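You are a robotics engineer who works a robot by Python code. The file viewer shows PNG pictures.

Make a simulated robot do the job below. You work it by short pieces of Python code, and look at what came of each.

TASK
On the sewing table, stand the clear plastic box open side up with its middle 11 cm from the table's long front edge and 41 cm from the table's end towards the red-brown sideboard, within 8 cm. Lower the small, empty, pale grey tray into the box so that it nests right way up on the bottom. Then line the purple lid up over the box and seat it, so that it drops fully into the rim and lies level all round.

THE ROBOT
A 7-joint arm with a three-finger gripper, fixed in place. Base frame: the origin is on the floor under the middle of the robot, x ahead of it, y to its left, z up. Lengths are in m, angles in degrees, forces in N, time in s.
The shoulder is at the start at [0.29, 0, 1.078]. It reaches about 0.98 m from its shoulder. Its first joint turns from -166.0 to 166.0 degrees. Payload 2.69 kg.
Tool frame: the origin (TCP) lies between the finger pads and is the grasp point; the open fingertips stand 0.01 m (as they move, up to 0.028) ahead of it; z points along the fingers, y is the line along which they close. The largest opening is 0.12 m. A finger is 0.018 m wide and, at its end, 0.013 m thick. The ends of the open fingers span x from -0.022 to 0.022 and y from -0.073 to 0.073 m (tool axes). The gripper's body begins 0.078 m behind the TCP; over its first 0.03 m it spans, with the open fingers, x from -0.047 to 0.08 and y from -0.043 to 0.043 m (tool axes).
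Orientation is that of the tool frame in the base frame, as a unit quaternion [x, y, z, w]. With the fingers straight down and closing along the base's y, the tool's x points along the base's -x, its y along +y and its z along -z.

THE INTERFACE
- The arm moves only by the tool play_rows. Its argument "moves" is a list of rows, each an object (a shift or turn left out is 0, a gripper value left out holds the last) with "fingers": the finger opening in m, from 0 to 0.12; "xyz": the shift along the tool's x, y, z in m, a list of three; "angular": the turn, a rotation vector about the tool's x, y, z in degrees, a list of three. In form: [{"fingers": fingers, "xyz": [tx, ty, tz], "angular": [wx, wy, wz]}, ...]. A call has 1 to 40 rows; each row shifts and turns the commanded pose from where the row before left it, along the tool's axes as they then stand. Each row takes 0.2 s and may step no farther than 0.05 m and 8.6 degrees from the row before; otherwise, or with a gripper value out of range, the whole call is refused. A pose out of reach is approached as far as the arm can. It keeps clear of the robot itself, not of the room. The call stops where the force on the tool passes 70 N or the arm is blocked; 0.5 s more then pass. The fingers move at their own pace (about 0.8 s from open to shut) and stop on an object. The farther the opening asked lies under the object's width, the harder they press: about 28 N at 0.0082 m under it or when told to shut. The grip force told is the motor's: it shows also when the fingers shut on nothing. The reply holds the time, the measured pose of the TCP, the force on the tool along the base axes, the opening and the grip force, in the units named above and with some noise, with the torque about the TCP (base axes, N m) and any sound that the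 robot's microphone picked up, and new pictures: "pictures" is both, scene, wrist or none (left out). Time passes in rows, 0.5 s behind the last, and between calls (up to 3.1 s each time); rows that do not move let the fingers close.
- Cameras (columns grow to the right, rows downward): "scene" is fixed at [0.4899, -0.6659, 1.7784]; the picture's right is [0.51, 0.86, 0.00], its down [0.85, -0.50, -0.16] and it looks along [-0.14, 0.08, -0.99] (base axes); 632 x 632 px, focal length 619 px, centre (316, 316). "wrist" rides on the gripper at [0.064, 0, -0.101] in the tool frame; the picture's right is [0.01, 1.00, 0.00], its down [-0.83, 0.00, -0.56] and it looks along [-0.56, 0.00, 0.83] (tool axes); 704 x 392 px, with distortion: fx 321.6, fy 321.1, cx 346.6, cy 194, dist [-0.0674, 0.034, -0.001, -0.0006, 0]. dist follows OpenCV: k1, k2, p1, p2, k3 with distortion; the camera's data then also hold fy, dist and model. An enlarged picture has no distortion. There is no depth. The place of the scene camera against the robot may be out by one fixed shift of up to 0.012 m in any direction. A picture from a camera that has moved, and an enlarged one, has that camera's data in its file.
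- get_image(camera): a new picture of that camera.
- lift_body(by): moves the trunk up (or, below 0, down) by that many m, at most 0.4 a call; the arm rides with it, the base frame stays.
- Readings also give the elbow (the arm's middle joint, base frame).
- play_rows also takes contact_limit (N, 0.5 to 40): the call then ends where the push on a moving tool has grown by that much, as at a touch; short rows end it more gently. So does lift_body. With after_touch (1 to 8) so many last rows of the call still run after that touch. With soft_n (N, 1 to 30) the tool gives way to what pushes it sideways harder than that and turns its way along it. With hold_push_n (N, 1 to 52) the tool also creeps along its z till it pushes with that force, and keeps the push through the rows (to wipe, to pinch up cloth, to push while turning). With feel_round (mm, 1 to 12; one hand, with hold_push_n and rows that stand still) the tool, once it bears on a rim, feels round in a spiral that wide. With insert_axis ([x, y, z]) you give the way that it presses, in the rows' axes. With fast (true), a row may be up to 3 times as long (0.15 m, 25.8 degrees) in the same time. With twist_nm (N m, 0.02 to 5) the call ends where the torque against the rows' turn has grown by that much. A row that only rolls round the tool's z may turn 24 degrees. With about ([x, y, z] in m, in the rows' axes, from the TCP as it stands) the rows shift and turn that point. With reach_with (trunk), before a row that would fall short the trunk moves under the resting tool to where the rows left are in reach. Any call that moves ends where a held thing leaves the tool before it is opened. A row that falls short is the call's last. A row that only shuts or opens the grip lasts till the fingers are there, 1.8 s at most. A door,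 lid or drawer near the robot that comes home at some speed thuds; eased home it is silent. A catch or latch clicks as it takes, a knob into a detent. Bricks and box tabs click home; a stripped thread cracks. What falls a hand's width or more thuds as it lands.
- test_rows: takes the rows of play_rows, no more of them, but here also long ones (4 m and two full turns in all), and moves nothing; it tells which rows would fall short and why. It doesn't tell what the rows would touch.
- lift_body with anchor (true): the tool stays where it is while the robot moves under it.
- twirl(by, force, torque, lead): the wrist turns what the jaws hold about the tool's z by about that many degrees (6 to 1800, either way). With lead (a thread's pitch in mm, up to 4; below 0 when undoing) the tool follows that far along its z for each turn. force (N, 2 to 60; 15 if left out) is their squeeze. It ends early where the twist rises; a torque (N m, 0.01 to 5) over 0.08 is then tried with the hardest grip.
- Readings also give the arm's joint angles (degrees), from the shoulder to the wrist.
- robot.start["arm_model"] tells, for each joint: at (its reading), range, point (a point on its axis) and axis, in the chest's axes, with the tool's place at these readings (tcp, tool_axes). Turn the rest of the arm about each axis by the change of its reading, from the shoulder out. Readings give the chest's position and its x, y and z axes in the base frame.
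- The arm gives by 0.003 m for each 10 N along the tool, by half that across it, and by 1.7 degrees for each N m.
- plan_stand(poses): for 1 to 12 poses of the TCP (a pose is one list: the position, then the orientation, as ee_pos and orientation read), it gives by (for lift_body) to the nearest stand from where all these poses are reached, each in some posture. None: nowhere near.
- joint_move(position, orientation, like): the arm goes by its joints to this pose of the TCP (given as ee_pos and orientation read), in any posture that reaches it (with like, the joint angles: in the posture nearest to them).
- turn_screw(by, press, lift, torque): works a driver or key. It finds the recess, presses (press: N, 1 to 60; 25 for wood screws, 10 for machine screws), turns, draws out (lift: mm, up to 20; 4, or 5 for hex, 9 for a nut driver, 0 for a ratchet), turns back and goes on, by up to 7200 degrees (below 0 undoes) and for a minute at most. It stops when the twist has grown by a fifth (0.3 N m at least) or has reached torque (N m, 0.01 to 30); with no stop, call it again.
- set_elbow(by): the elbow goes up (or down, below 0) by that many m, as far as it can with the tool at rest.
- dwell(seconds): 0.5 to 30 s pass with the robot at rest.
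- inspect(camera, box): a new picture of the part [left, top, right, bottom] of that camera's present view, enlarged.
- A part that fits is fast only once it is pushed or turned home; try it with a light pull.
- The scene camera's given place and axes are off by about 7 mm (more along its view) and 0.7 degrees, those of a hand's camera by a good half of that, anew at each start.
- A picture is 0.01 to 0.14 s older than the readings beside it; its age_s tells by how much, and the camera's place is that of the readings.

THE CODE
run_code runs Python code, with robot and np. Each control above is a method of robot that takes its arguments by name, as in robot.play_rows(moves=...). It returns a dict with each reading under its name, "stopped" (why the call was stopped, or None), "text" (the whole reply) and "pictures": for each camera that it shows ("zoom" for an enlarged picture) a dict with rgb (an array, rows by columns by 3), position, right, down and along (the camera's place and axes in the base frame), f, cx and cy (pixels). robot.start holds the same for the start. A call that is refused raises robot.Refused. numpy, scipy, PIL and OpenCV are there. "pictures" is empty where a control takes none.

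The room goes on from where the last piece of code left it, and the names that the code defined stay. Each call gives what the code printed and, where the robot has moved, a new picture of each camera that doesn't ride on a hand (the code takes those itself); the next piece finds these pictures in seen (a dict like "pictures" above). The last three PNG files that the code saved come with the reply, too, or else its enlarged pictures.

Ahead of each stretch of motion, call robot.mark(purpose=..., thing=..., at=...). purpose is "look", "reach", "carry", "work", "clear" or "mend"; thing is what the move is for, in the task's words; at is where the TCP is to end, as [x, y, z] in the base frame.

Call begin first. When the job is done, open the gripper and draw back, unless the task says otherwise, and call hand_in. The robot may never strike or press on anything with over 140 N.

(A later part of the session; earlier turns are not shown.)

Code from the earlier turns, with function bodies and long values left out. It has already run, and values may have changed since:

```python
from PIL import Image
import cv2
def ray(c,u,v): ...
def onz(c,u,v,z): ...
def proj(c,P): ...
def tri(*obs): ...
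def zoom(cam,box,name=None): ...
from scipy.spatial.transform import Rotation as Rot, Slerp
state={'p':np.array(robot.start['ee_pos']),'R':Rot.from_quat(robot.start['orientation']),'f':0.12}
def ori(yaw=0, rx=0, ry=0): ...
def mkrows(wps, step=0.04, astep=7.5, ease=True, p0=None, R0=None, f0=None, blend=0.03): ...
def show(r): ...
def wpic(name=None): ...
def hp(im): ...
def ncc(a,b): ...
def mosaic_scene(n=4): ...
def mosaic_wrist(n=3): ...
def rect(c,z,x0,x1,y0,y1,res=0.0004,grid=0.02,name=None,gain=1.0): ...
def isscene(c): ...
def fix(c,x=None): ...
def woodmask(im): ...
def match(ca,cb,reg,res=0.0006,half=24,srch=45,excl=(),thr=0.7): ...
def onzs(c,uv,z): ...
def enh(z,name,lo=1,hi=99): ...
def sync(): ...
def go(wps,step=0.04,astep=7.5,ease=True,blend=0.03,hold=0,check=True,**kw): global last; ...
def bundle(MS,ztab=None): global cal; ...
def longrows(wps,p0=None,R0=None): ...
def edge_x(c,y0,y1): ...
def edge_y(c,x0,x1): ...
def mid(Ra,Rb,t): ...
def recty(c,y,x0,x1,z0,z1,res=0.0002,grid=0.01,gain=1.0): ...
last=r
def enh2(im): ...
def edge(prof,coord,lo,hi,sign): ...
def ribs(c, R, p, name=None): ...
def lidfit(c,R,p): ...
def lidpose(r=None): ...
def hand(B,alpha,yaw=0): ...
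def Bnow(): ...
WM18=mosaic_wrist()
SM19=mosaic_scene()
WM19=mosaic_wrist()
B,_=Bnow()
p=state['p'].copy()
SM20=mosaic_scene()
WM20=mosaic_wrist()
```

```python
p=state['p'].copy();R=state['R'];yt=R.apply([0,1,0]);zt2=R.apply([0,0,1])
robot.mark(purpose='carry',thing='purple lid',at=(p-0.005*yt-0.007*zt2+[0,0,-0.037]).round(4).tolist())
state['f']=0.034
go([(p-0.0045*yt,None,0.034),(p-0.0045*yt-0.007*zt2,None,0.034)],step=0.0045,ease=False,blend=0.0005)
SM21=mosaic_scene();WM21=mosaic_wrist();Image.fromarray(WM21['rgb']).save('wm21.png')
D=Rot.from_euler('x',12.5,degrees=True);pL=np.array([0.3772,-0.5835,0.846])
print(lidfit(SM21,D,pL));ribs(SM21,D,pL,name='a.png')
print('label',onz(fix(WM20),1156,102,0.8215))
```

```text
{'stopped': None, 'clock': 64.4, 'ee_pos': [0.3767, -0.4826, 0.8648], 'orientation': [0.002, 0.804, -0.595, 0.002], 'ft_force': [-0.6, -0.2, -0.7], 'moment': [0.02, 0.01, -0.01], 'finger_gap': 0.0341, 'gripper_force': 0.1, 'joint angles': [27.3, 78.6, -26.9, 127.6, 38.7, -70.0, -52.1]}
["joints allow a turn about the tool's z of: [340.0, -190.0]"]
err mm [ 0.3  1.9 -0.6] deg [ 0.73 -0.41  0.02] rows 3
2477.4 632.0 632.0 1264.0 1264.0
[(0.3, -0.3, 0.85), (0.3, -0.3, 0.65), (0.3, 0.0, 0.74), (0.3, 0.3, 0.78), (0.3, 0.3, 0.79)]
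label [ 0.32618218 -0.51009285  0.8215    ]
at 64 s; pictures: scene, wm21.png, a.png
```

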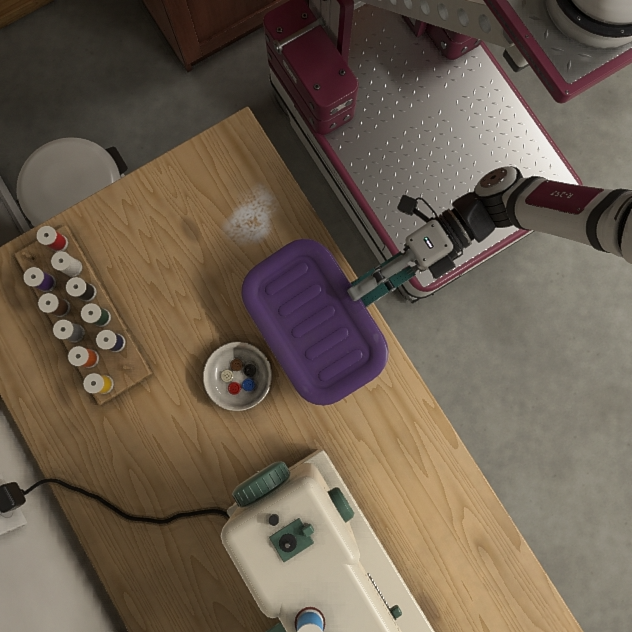

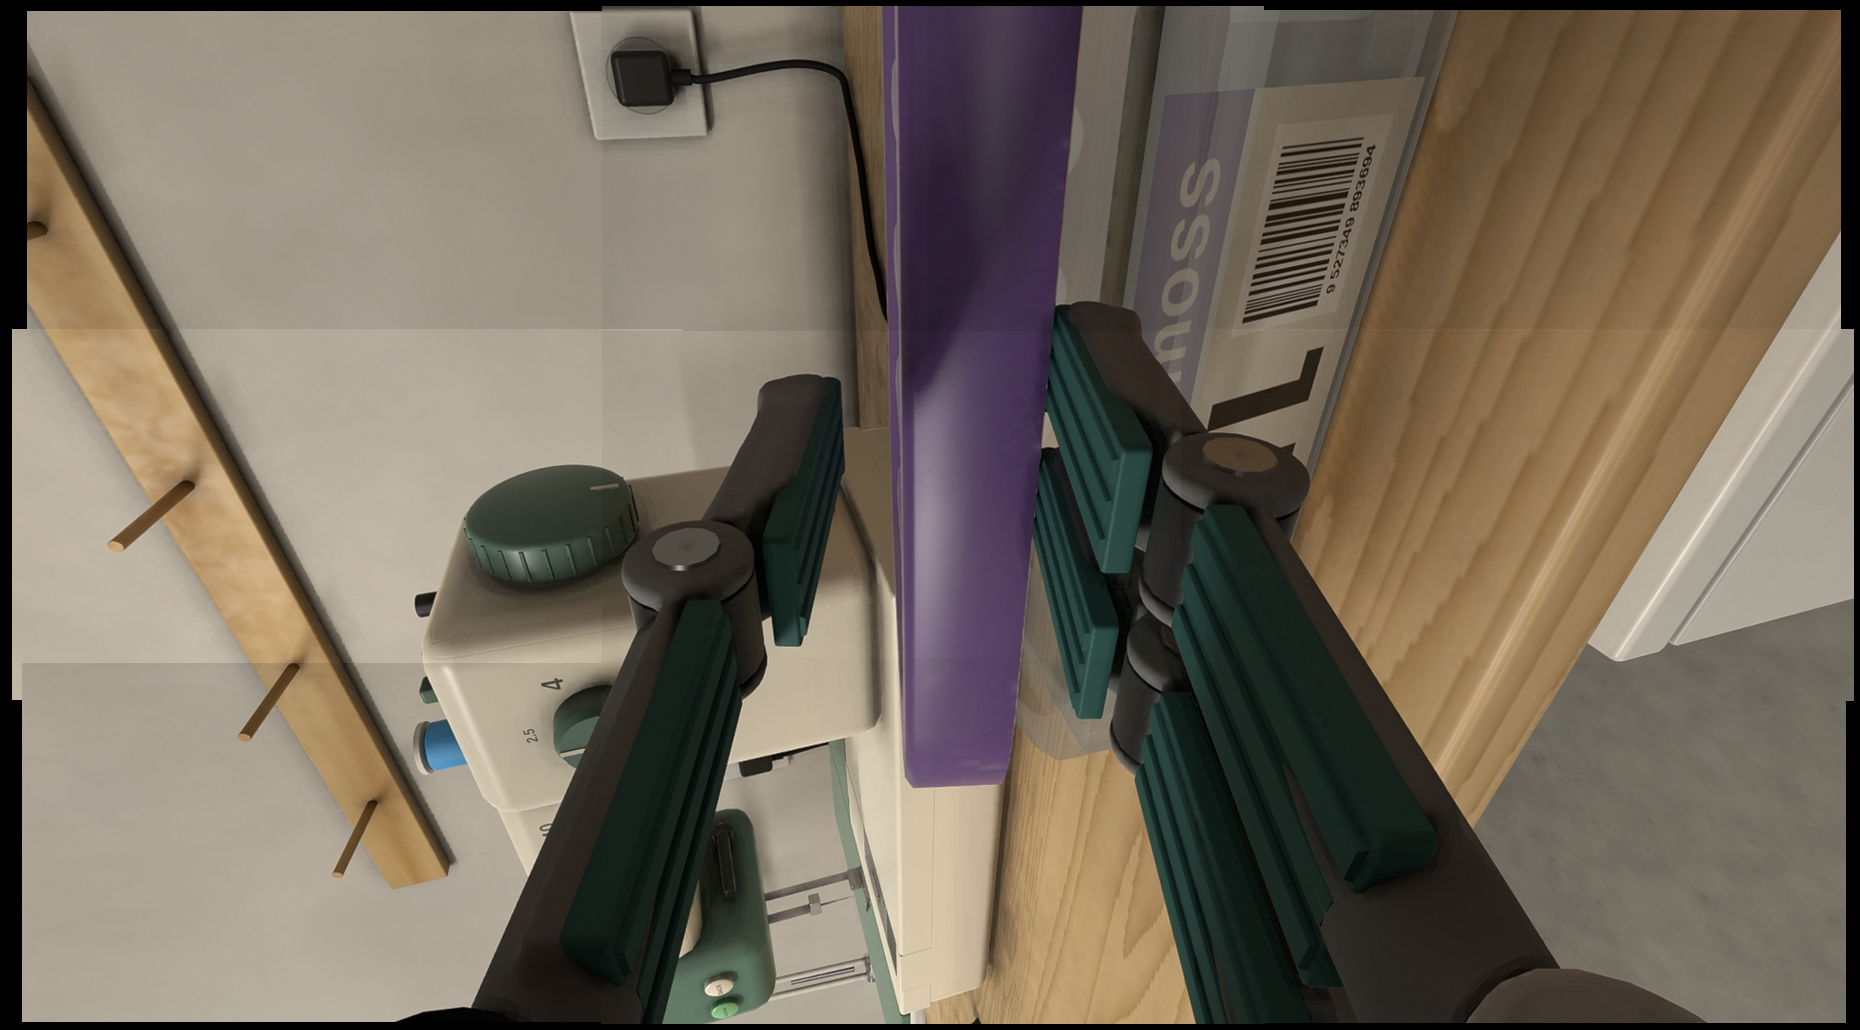

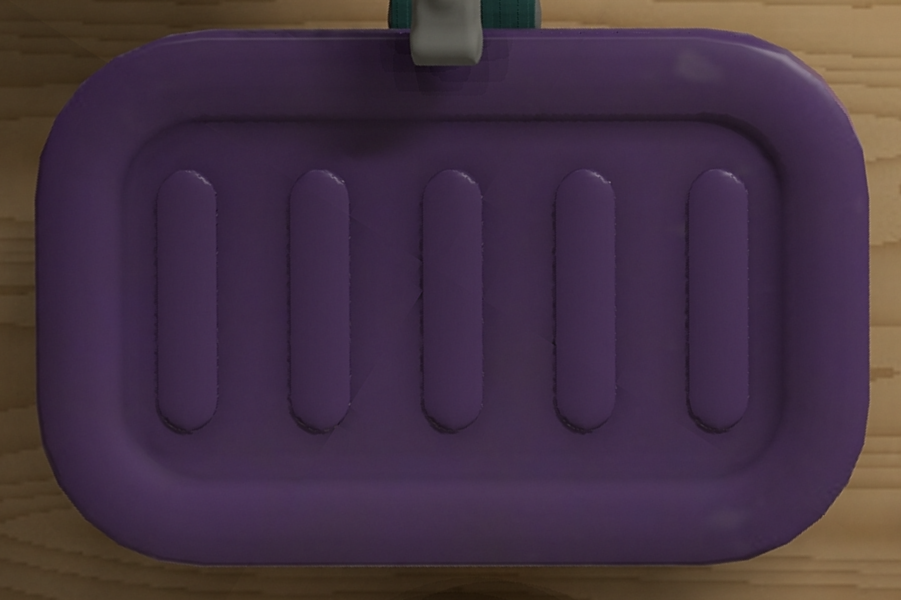

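```python
for nm,c,a,b in (('18',WM18,(1355,93),(1583,74)),('19',WM19,(1162,107),(1437,88)),('20',WM20,(1156,102),(1432,84)),('21',WM21,(1165,95),(1424,77))):
    print(nm,onz(fix(c),*a,0.8215).round(4),onz(fix(c),*b,0.7595).round(4))
p=np.array(last['ee_pos']);R=Rot.from_quat(last['orientation'])
print('lower tip top',(p+R.apply([0,0.017,0.028])).round(4),'bottom',(p+R.apply([0,0.030,0.028])).round(4))
def side(c,name):
    z=zoom('wrist',[340,60,520,230]);Image.fromarray(np.ascontiguousarray(np.clip(np.rot90(cv2.resize(z['rgb'],None,fx=1.6,fy=1.6),-1)*1.5,0,255).astype(np.uint8))).save(name)
side(None,'b.png')
```

```text
18 [ 0.327  -0.5139  0.8215] [ 0.3272 -0.5272  0.7595]
19 [ 0.3253 -0.513   0.8215] [ 0.3259 -0.5263  0.7595]
20 [ 0.3262 -0.5101  0.8215] [ 0.3266 -0.524   0.7595]
21 [ 0.3259 -0.5121  0.8215] [ 0.3264 -0.5252  0.7595]
lower tip top [ 0.3768 -0.5044  0.8404] bottom [ 0.3769 -0.5006  0.8279]
at 64 s; pictures: b.png
```

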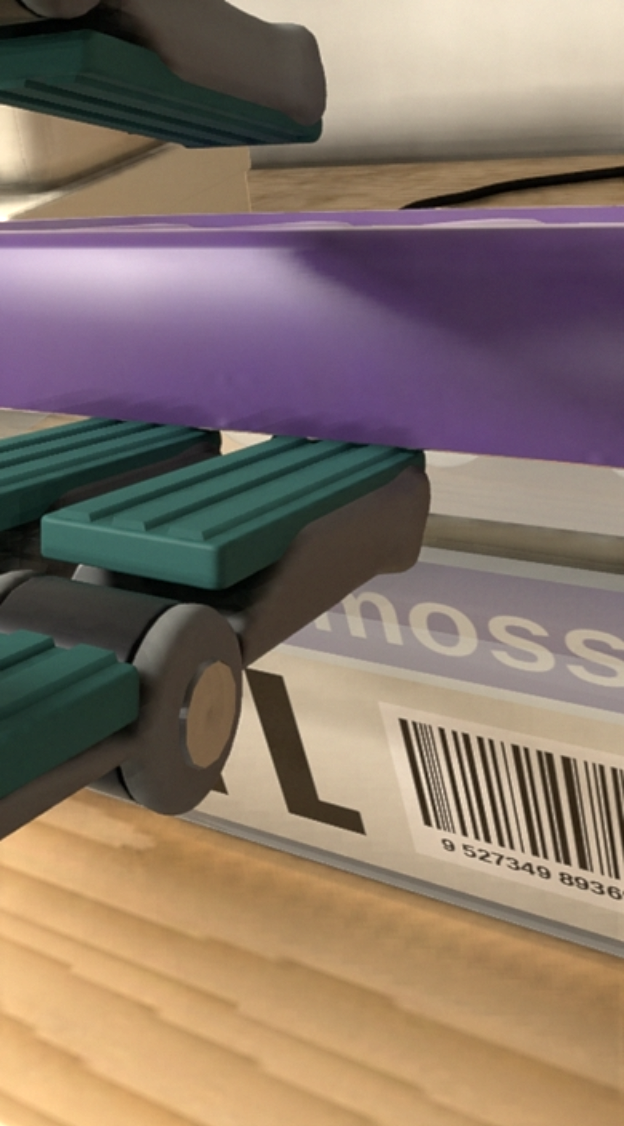

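```python
p=state['p'].copy()
go([(p+[0,0.0012,-0.012],None,None),(p+[0,0.0016,-0.037],None,None)],step=0.004,blend=0.002,contact_limit=3)
SM22=mosaic_scene();WM22=mosaic_wrist();Image.fromarray(WM22['rgb']).save('wm22.png')
D=Rot.identity();pL=np.array([0.3775,-0.578,0.830])
print(lidfit(SM22,D,pL));ribs(SM22,D,pL,name='a.png');
```

```text
{'stopped': "stopped in row 6: the force on the tool changed by as much as was asked; the commanded pose now lies on the row's line, as far along as the tool got", 'clock': 66.0, 'ee_pos': [0.3765, -0.481, 0.8537], 'orientation': [0.002, 0.804, -0.595, 0.002], 'ft_force': [0.0, -0.5, 0.5], 'moment': [0.0, -0.03, 0.03], 'finger_gap': 0.0341, 'gripper_force': 0.1, 'joint angles': [27.2, 80.3, -26.4, 126.3, 39.7, -70.1, -51.9]}
["joints allow a turn about the tool's z of: [340.0, -180.0]", "stopped in row 6: the force on the tool changed by as much as was asked; the commanded pose now lies on the row's line, as far along as the tool got"]
err mm [ 0.1  1.9 25.3] deg [ 0.73 -0.41  0.02] rows 11
2477.4 632.0 632.0 1264.0 1264.0
[(-1.8, -4.8, 0.61), (-1.2, -4.5, 0.52), (-0.9, -4.5, 0.69), (-0.3, -4.2, 0.73), (0.0, -3.9, 0.75)]
at 66 s; pictures: scene, wm22.png, a.png
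```

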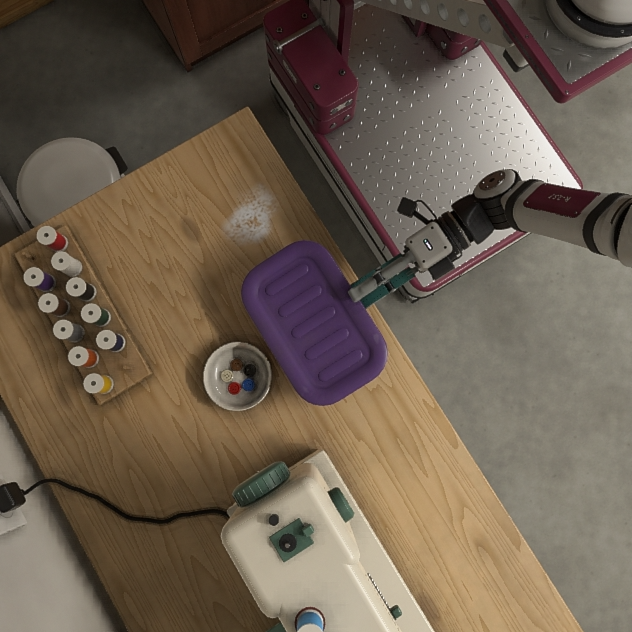

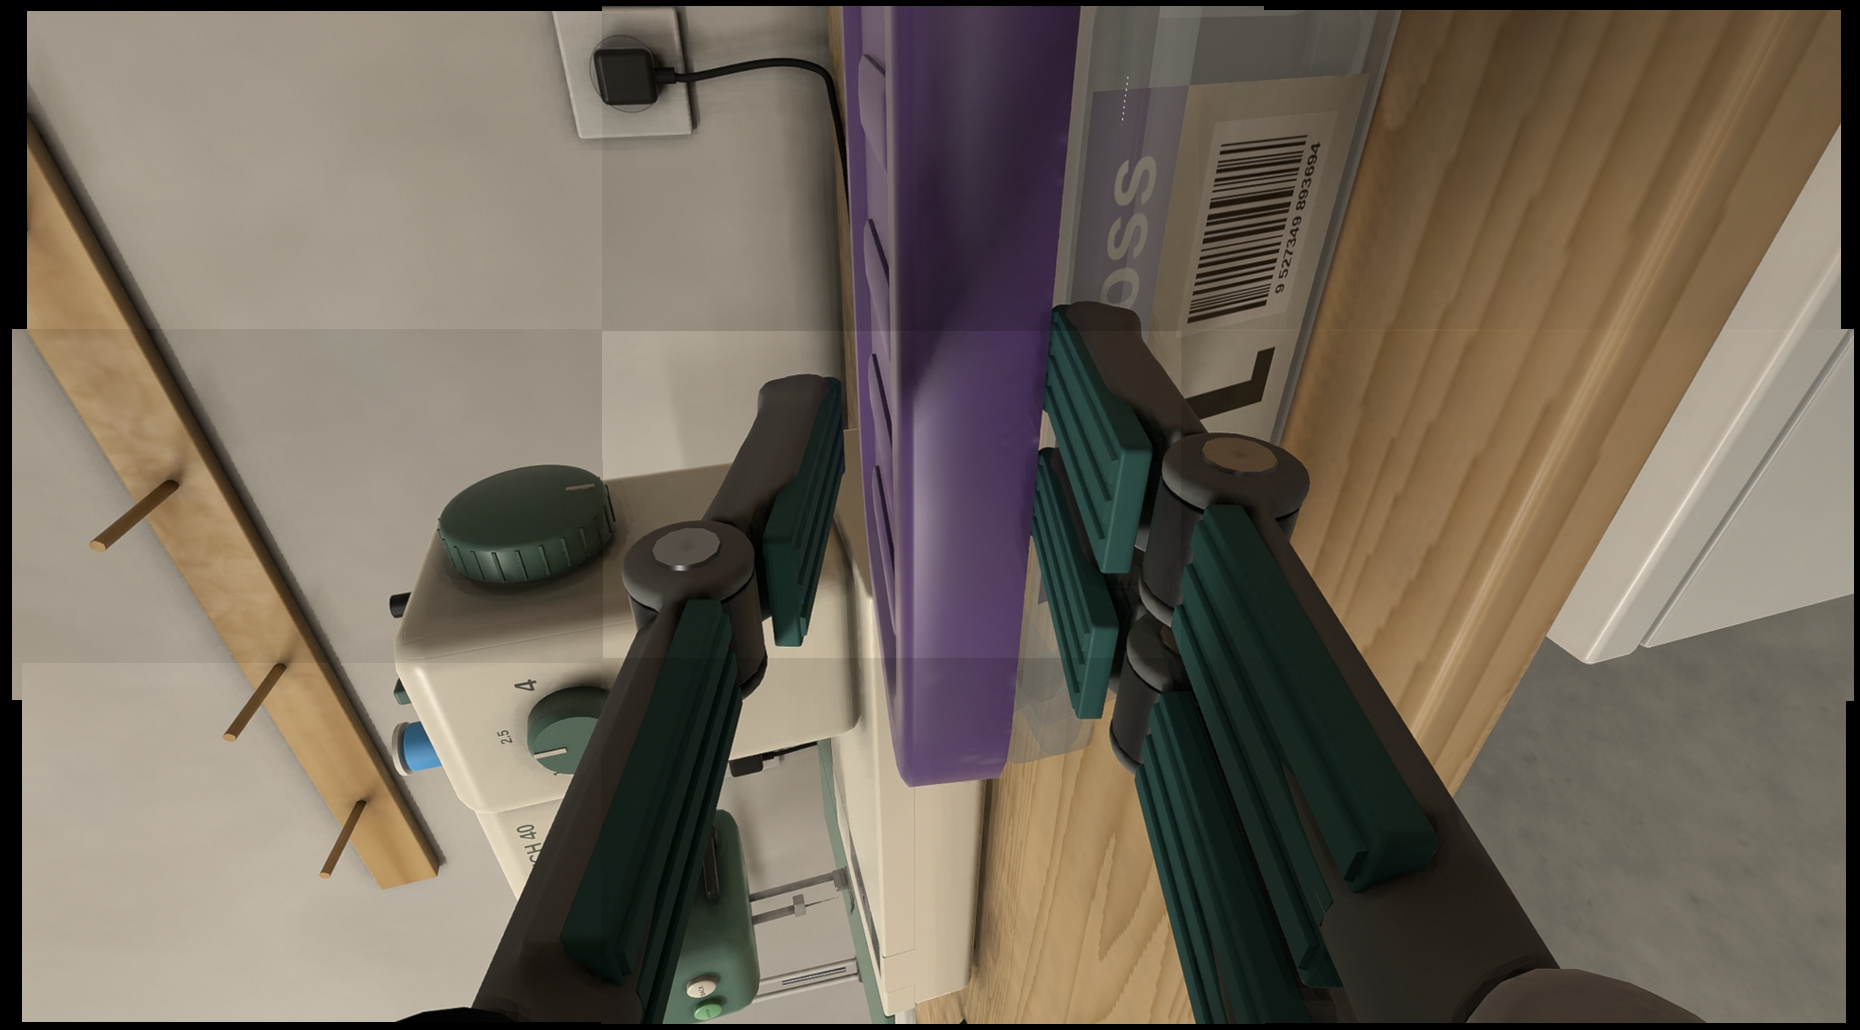

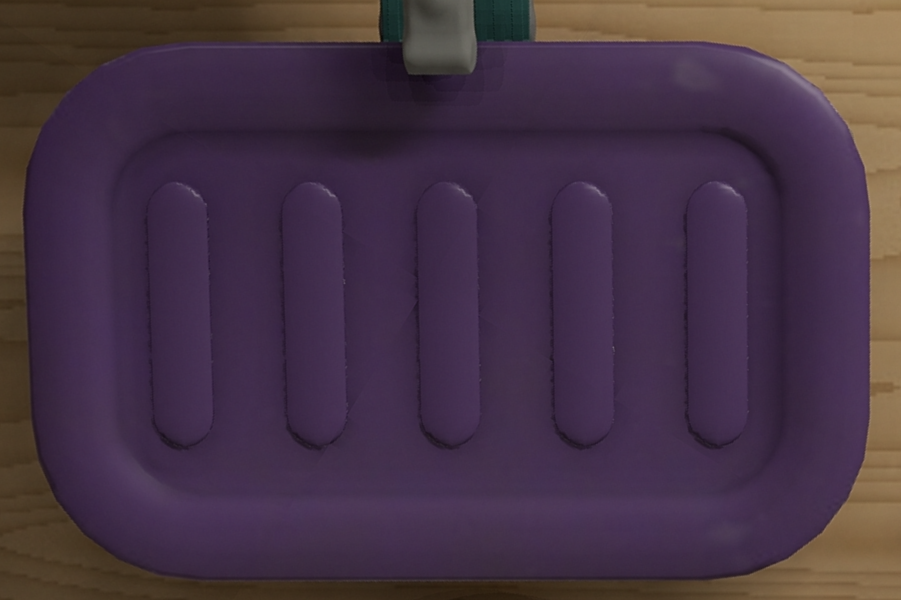

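```python
p=state['p'].copy()
go([(p+[0,0.0020,-0.001],None,None),(p+[0,0.0024,-0.024],None,None)],step=0.0035,blend=0.001,contact_limit=4)
SM23=mosaic_scene();WM23=mosaic_wrist();Image.fromarray(WM23['rgb']).save('wm23.png')
D=Rot.identity();pL=np.array([0.3775,-0.578,0.830])
print(lidfit(SM23,D,pL));ribs(SM23,D,pL,name='a.png');
```

```text
{'stopped': "stopped in row 8: the force on the tool changed by as much as was asked; the commanded pose now lies on the row's line, as far along as the tool got", 'clock': 68.1, 'ee_pos': [0.3768, -0.4799, 0.8367], 'orientation': [0.002, 0.804, -0.595, 0.001], 'ft_force': [-0.3, 0.3, 1.0], 'moment': [-0.02, 0.0, 0.02], 'finger_gap': 0.0345, 'gripper_force': 0.7, 'joint angles': [27.1, 82.9, -25.6, 124.6, 41.0, -70.6, -51.6]}
["joints allow a turn about the tool's z of: [340.0, -180.0]", "stopped in row 8: the force on the tool changed by as much as was asked; the commanded pose now lies on the row's line, as far along as the tool got"]
err mm [ 0.3 -1.3  7. ] deg [ 0.    0.09 -0.07] rows 9
2477.4 632.0 632.0 1264.0 1264.0
[(-2.4, -5.7, 0.83), (-1.8, -5.4, 0.65), (-1.2, -5.1, 0.76), (-0.6, -4.5, 0.79), (0.0, -4.2, 0.77)]
at 68 s; pictures: scene, wm23.png, a.png
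```

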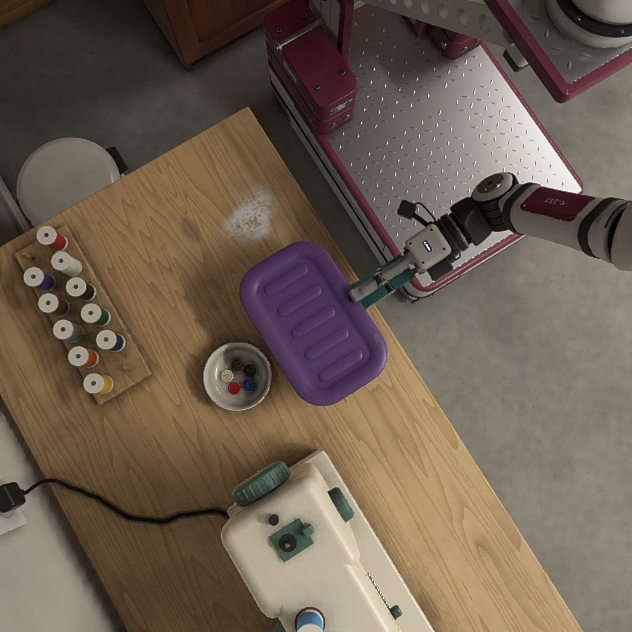

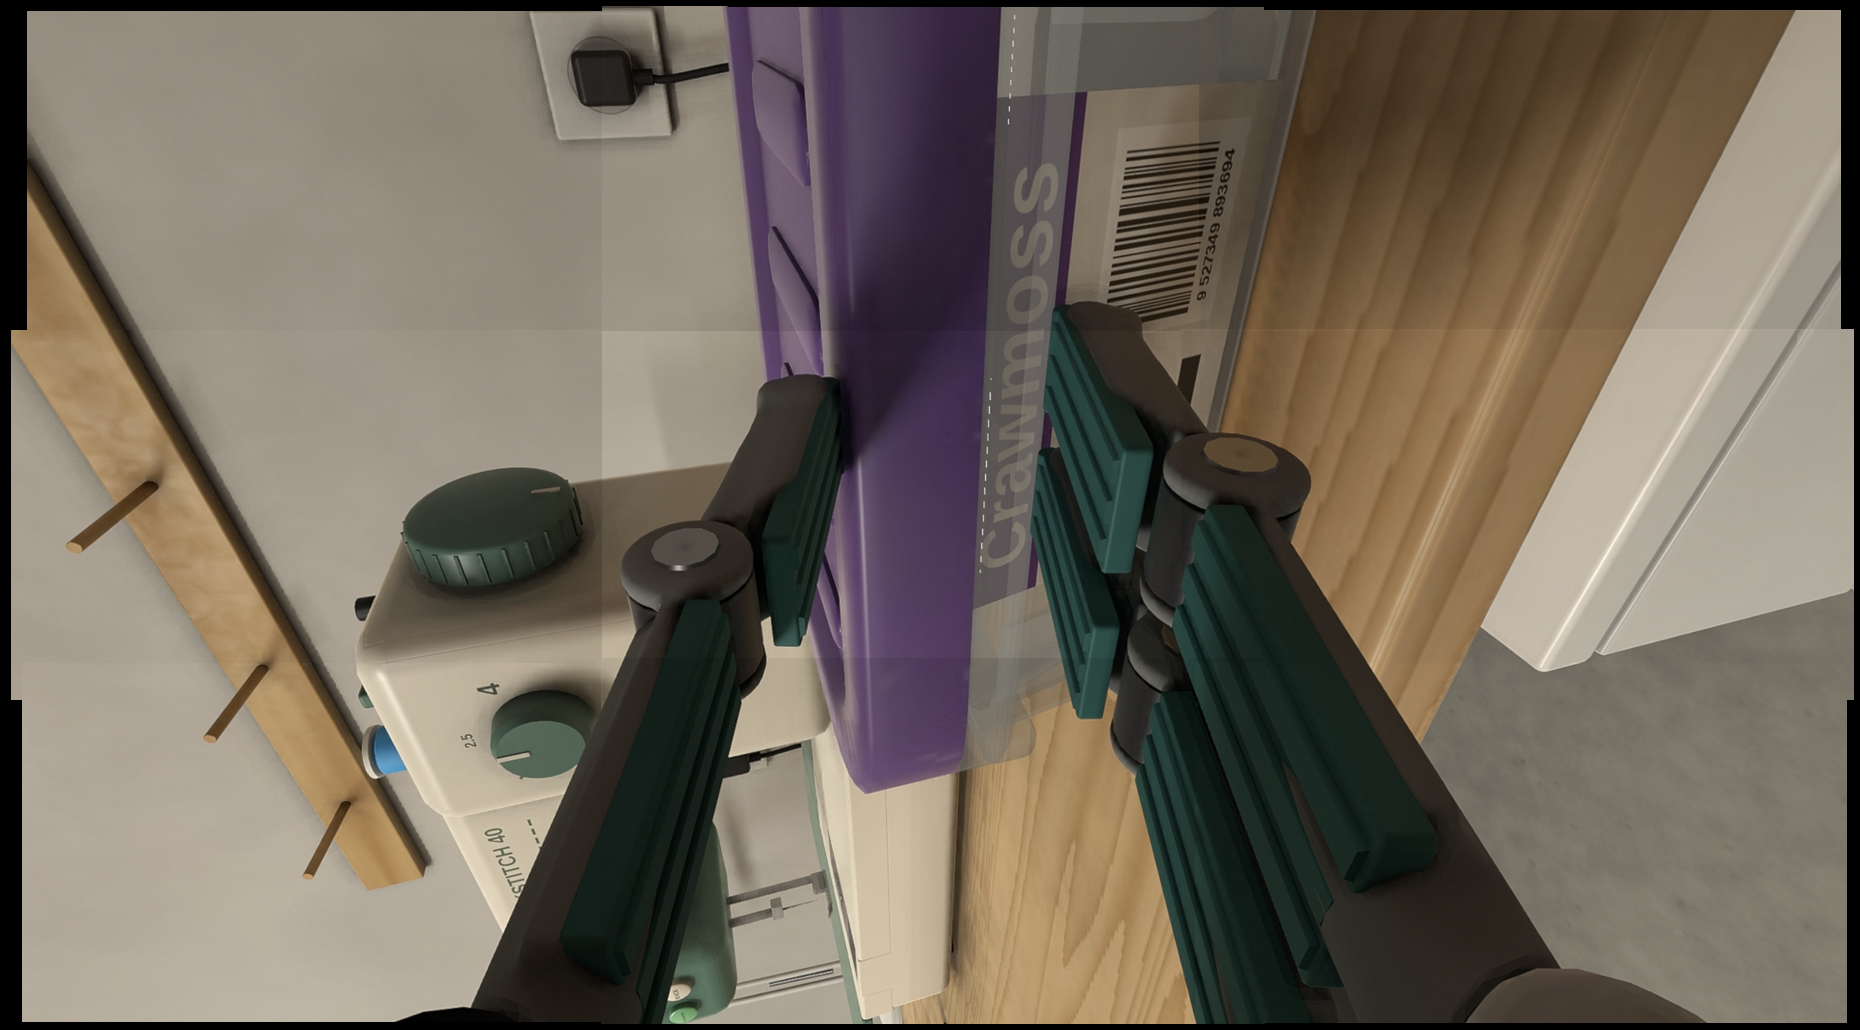

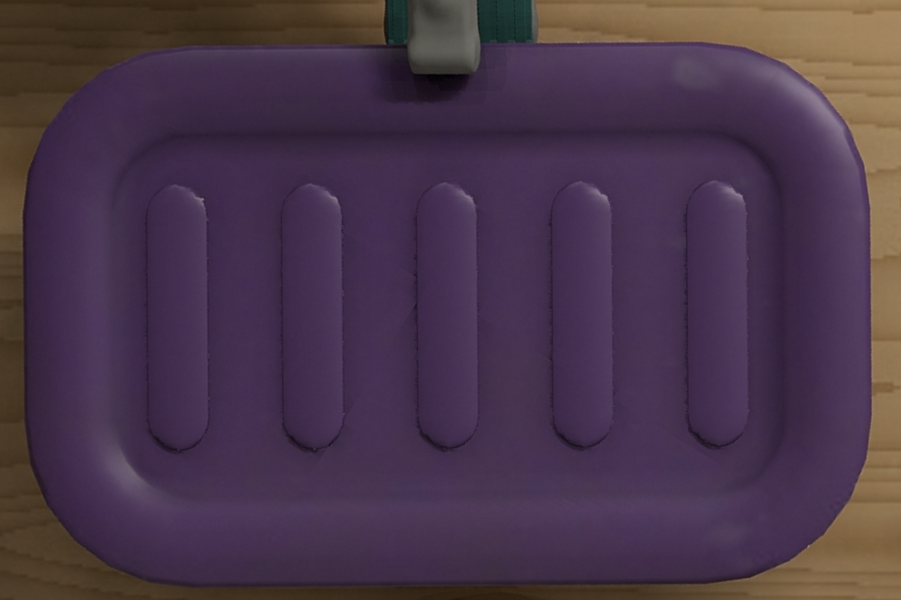

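```python
def outline(h,inset=0,a=0.12475,b=0.080,r=0.045,n=10):
    pts=[]
    for k,(sx,sy) in enumerate([(1,1),(-1,1),(-1,-1),(1,-1)]):
        for t in np.linspace(0,np.pi/2,n)+k*np.pi/2:
            pts.append([sx*(a-r)+(r-inset)*np.cos(t),sy*(b-r)+(r-inset)*np.sin(t),h])
    return np.array(pts+pts[:1])
def ribline(xc,h=0.0215):
    t=np.linspace(0,np.pi,10);r=0.0088
    p=[[xc+r*np.cos(a),0.0305+r*np.sin(a),h] for a in t]+[[xc-r*np.cos(a),-0.0305-r*np.sin(a),h] for a in t]
    return np.array(p+p[:1])
def draw(c,R,p,name,box=None,crop=None):
    im=np.clip(c['rgb']*1.3,0,255).astype(np.uint8).copy();f=fix(c)
    def pl(P,col):
        P=np.vstack([np.linspace(P[i],P[i+1],6) for i in range(len(P)-1)])
        cv2.polylines(im,[np.round(proj(f,P)*4).astype(np.int32)],False,col,1,cv2.LINE_AA,2)
    pl(p+R.apply(outline(0)),(255,255,0));pl(p+R.apply(outline(0.0245,0.004)),(0,255,0))
    for xc in (-0.08,-0.04,0,0.04,0.08): pl(p+R.apply(ribline(xc)),(0,255,255))
    if box is not None:
        for h in (0.8215,0.810): pl(np.array([*box,0])+outline(h,0,0.12085,0.0758,0.042),(255,0,0))
    if crop: im=im[crop[1]:crop[3],crop[0]:crop[2]]
    Image.fromarray(im).save(name)
for z in (0.838,0.845,0.852):
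    print(z,lidfit(SM23,Rot.identity(),np.array([0.378,-0.583,z])))
print('label',onz(fix(WM23),1279,79,0.7595))
draw(WM23,Rot.from_euler('z',0.5,degrees=True),np.array([0.378,-0.584,0.8225]),'a.png',box=(0.3775,-0.578),crop=(600,0,1400,900))
print(last['text'])
```

```text
0.838 [(-1.5, -1.2, 0.89), (-1.2, -0.9, 0.69), (-0.9, -0.3, 0.8), (-0.6, 0.0, 0.85), (-0.3, 0.3, 0.82)]
0.845 [(-0.3, -1.5, 0.88), (-0.3, -1.2, 0.69), (-0.3, -0.9, 0.79), (0.0, -0.6, 0.84), (0.0, 0.0, 0.82)]
0.852 [(1.2, -2.1, 0.85), (0.9, -1.8, 0.67), (0.6, -1.2, 0.77), (0.3, -0.9, 0.83), (0.0, -0.6, 0.81)]
label [ 0.32599183 -0.52460337  0.7595    ]
clock: 68.1
ee_pos: [0.3768, -0.4799, 0.8367]
orientation: [0.002, 0.804, -0.595, 0.001]
ft_force: [-0.3, 0.3, 1.0]
moment: [-0.02, 0.0, 0.02]
finger_gap: 0.0345
gripper_force: 0.7
joint angles: [27.1, 82.9, -25.6, 124.6, 41.0, -70.6, -51.6]
elbow: [0.5533, -0.1912, 1.1998]
joints allow a turn about the tool's z of: [340.0, -180.0]
trunk travel left (down, up): [-0.486, 0.1]
chest position: [0.2095, -0.0001, 1.1881]
chest axes: [[1.0, 0.0, -0.0006], [0.0, 1.0, 0.0005], [0.0006, -0.0005, 1.0]]
stopped in row 8: the force on the tool changed by as much as was asked; the commanded pose now lies on the row's line, as far along as the tool got
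at 68 s; pictures: a.png
```

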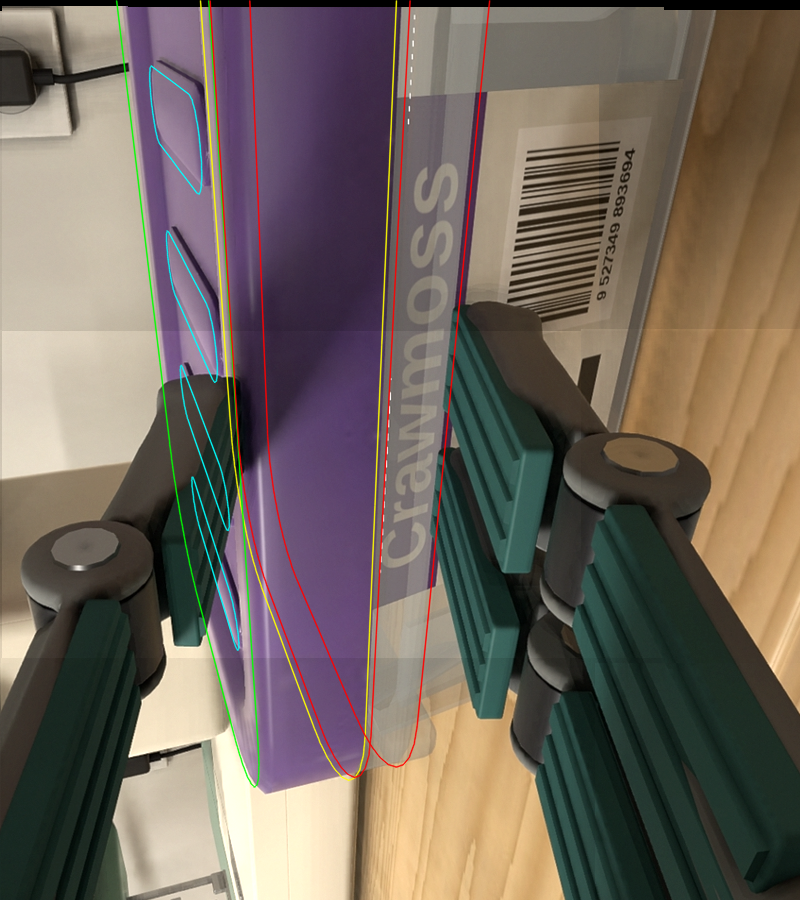

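```python
p=state['p'].copy()
robot.mark(purpose='work',thing='purple lid',at=(p+[0,0.008,-0.001]).round(4).tolist())
go([(p+[0,0.0006,-0.0008],None,None),(p+[0,0.008,-0.001],None,None)],step=0.0016,blend=0.0003,contact_limit=7)
SM24=mosaic_scene();WM24=mosaic_wrist();Image.fromarray(WM24['rgb']).save('wm24.png')
for z in (0.825,0.832,0.845):
    print(z,lidfit(SM24,Rot.identity(),np.array([0.378,-0.578,z])))
```

```text
{'stopped': None, 'clock': 70.0, 'ee_pos': [0.3769, -0.4723, 0.8356], 'orientation': [0.002, 0.804, -0.595, 0.001], 'ft_force': [-0.3, -1.6, 3.3], 'moment': [-0.18, 0.04, -0.02], 'finger_gap': 0.0345, 'gripper_force': 1.8, 'joint angles': [26.5, 83.1, -25.0, 125.2, 41.9, -71.1, -51.3]}
["joints allow a turn about the tool's z of: [340.0, -180.0]"]
err mm [ 0.1 -0.4 -0.1] deg [0. 0. 0.] rows 7
2477.4 632.0 632.0 1264.0 1264.0
0.825 [(-4.2, 1.2, 0.82), (-3.3, 1.5, 0.63), (-2.4, 1.5, 0.73), (-1.5, 1.5, 0.77), (-0.6, 1.8, 0.77)]
0.832 [(-3.0, 0.9, 0.88), (-2.4, 0.9, 0.68), (-1.8, 1.2, 0.77), (-1.2, 1.2, 0.83), (-0.6, 1.5, 0.82)]
0.845 [(-0.6, 0.0, 0.93), (-0.3, 0.0, 0.72), (-0.3, 0.0, 0.82), (-0.3, 0.3, 0.88), (-0.3, 0.6, 0.86)]
at 70 s; pictures: scene, wm24.png
```

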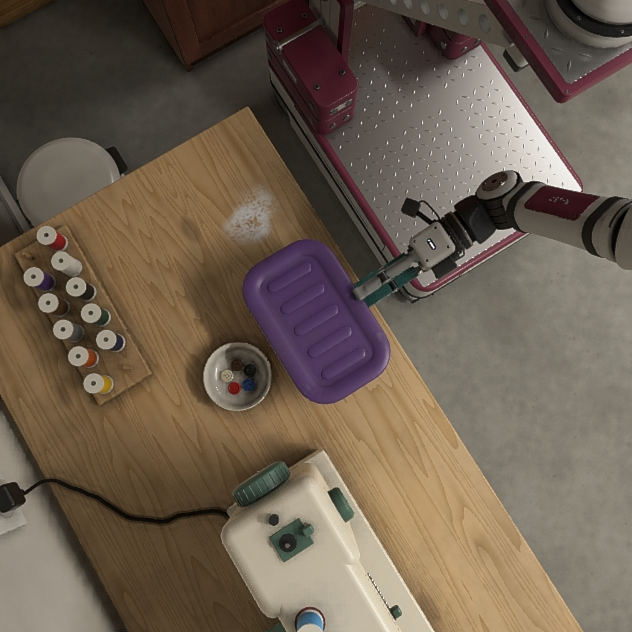

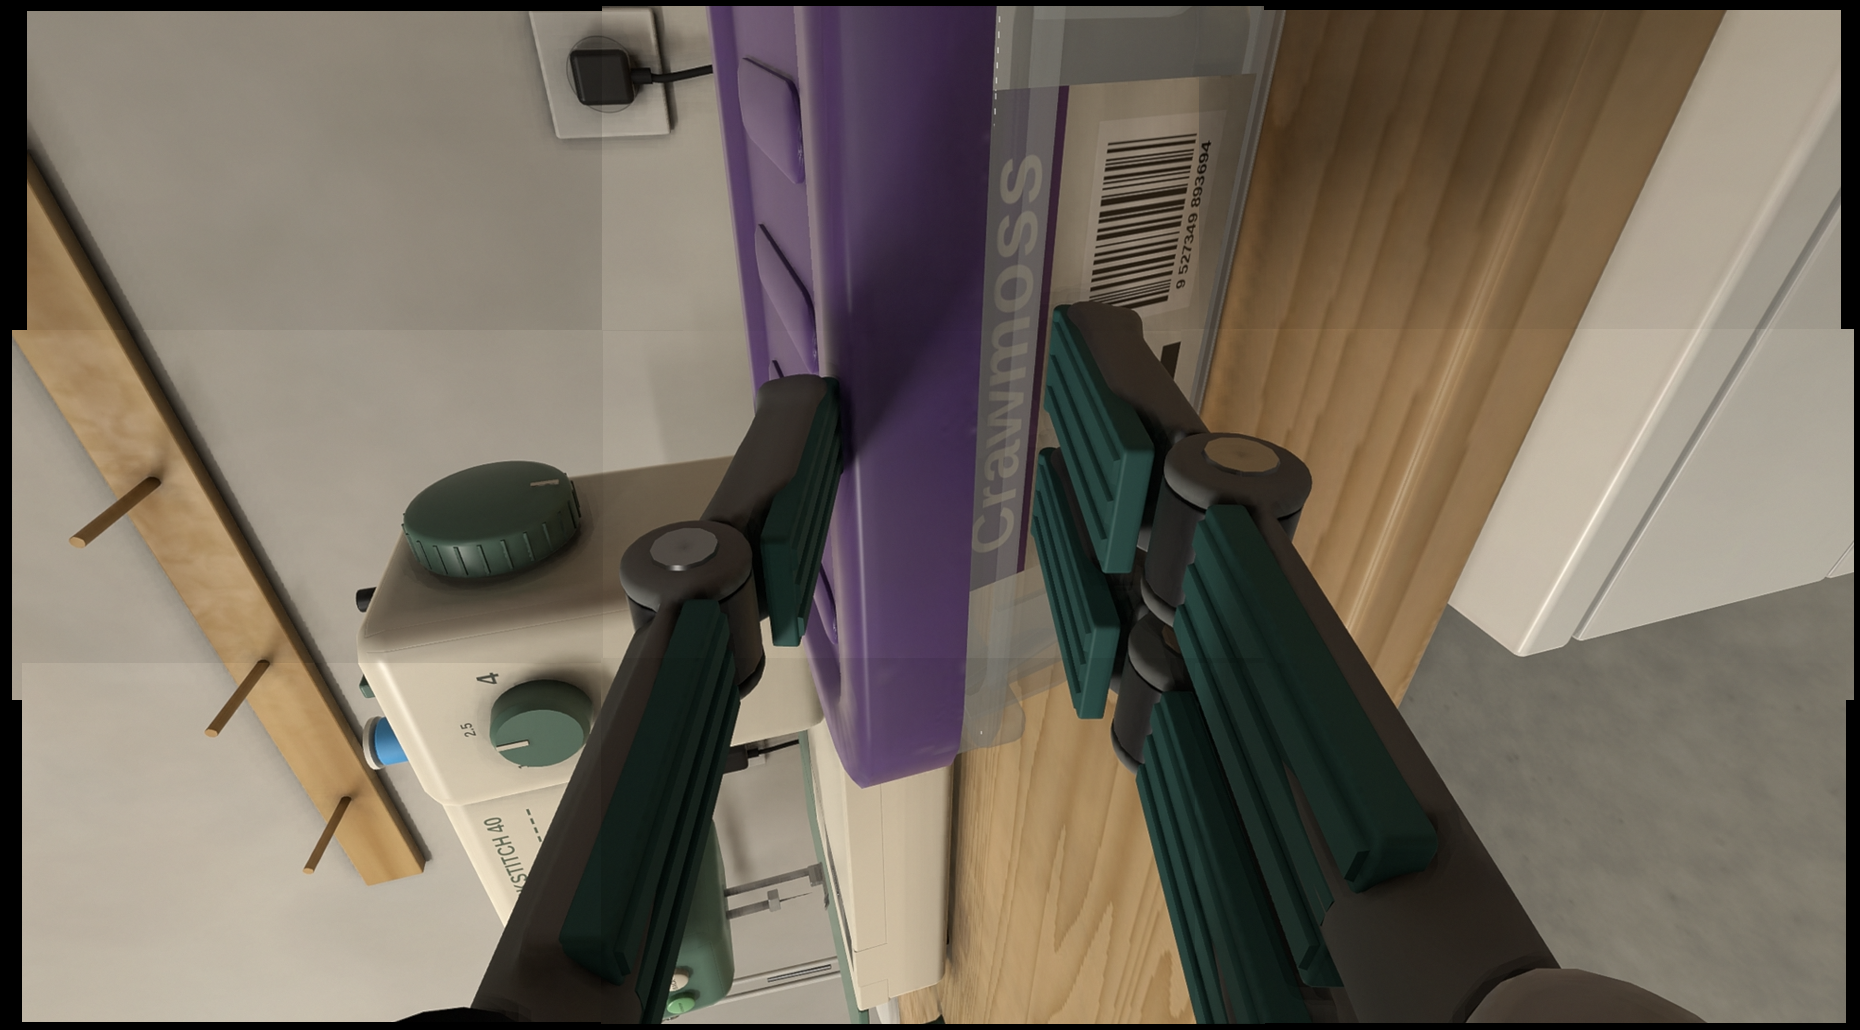

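```python
print('label',onz(fix(WM24),1254,75,0.7595),onz(fix(WM23),1279,79,0.7595))
draw(WM24,Rot.from_euler('zx',[0.2,-1.5],degrees=True),np.array([0.3778,-0.5785,0.8235]),'a.png',box=(0.3775,-0.5775),crop=(600,0,1400,900))
def sidez(box,name,g=1.6):
    z=zoom('wrist',box);Image.fromarray(np.ascontiguousarray(np.clip(np.rot90(cv2.resize(z['rgb'],None,fx=1.6,fy=1.6),-1)*g,0,255).astype(np.uint8))).save(name);return z
sidez([310,240,430,310],'b.png');sidez([330,0,450,70],'c.png');
```

```text
label [ 0.32682752 -0.52361997  0.7595    ] [ 0.32599183 -0.52460337  0.7595    ]
at 70 s; pictures: a.png, b.png, c.png
```

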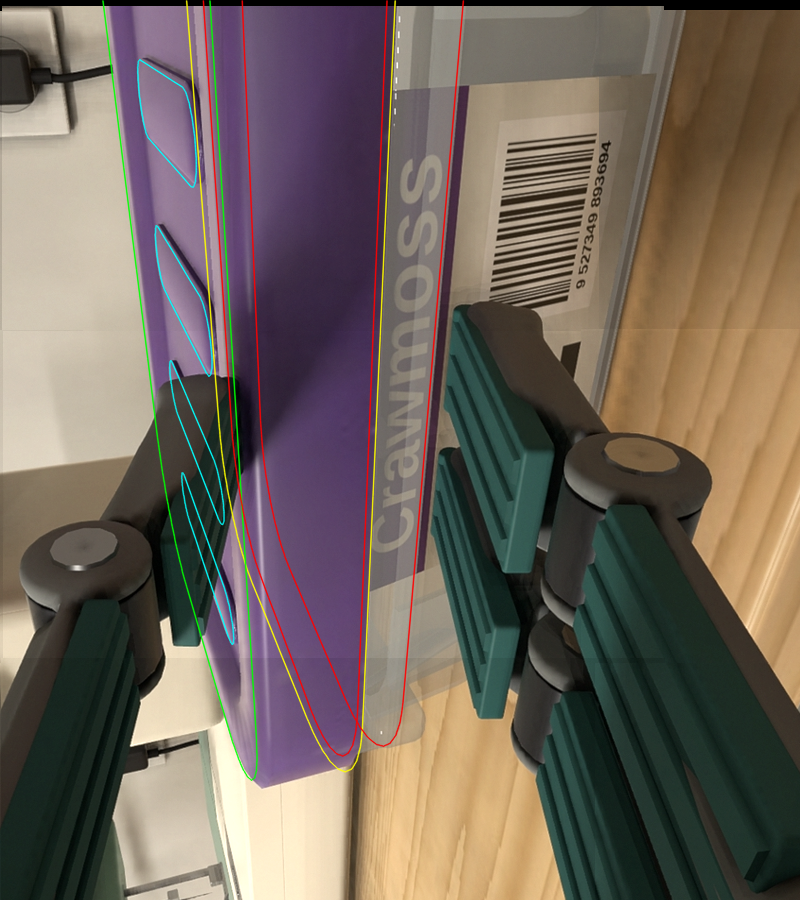

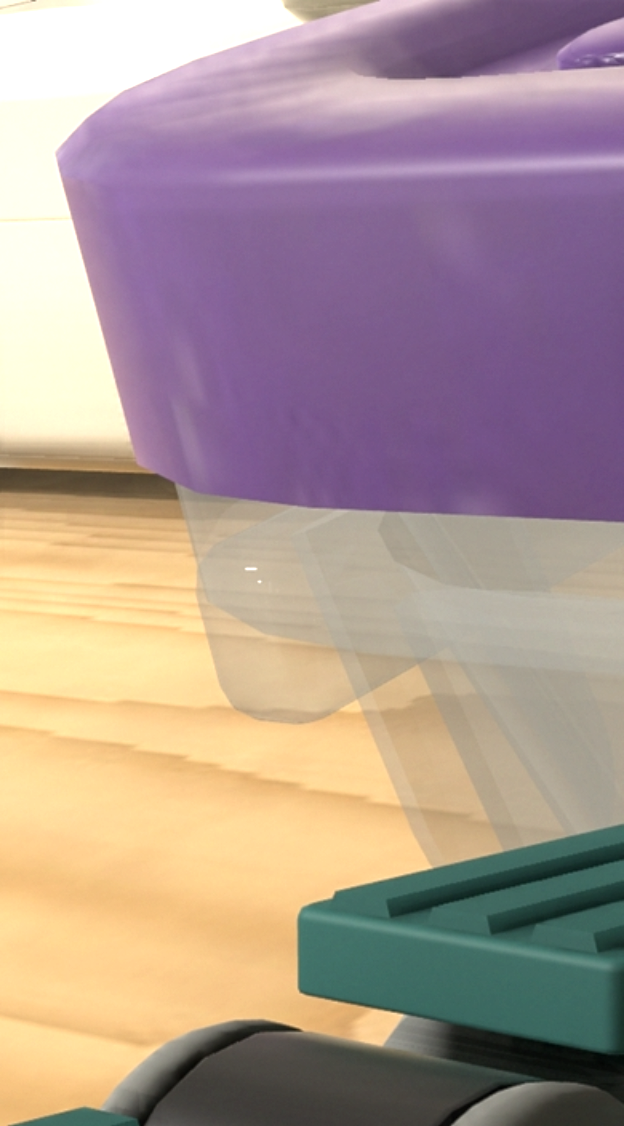

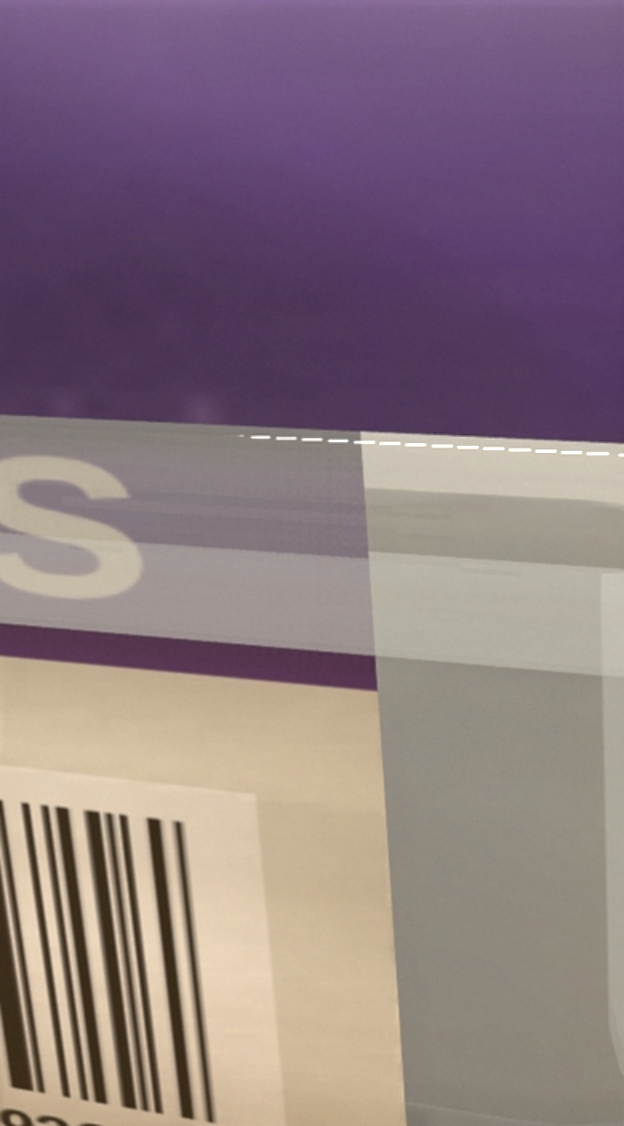

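```python
p=state['p'].copy()
robot.mark(purpose='work',thing='purple lid',at=(p+[0,0.0025,0]).round(4).tolist())
go([(p+[0,0.0025,0],None,None)],step=0.0006,ease=False,contact_limit=7)
SM25=mosaic_scene();WM25=mosaic_wrist();Image.fromarray(WM25['rgb']).save('wm25.png')
for z in (0.832,0.838,0.845):
    print(z,lidfit(SM25,Rot.identity(),np.array([0.378,-0.576,z])))
```

```text
{'stopped': None, 'clock': 71.4, 'ee_pos': [0.3766, -0.4677, 0.8344], 'orientation': [0.002, 0.805, -0.594, 0.001], 'ft_force': [0.3, -0.1, 0.3], 'moment': [-0.01, -0.02, -0.02], 'finger_gap': 0.0338, 'gripper_force': 0.1, 'joint angles': [26.3, 83.1, -24.8, 125.5, 42.0, -71.2, -51.1]}
["joints allow a turn about the tool's z of: [340.0, -180.0]"]
err mm [-0.2  1.7 -1.3] deg [ 0.16 -0.    0.  ] rows 5
2477.4 632.0 632.0 1264.0 1264.0
0.832 [(-0.3, -1.8, 0.9), (-0.3, -1.8, 0.71), (-0.3, -1.8, 0.81), (-0.3, -1.8, 0.86), (-0.6, -1.8, 0.86)]
0.838 [(0.9, -2.4, 0.88), (0.6, -2.4, 0.68), (0.3, -2.4, 0.78), (0.0, -2.1, 0.84), (-0.3, -2.1, 0.83)]
0.845 [(2.4, -2.7, 0.8), (1.5, -2.7, 0.62), (0.9, -2.7, 0.72), (0.3, -2.4, 0.78), (-0.3, -2.4, 0.77)]
at 71 s; pictures: scene, wm25.png
```

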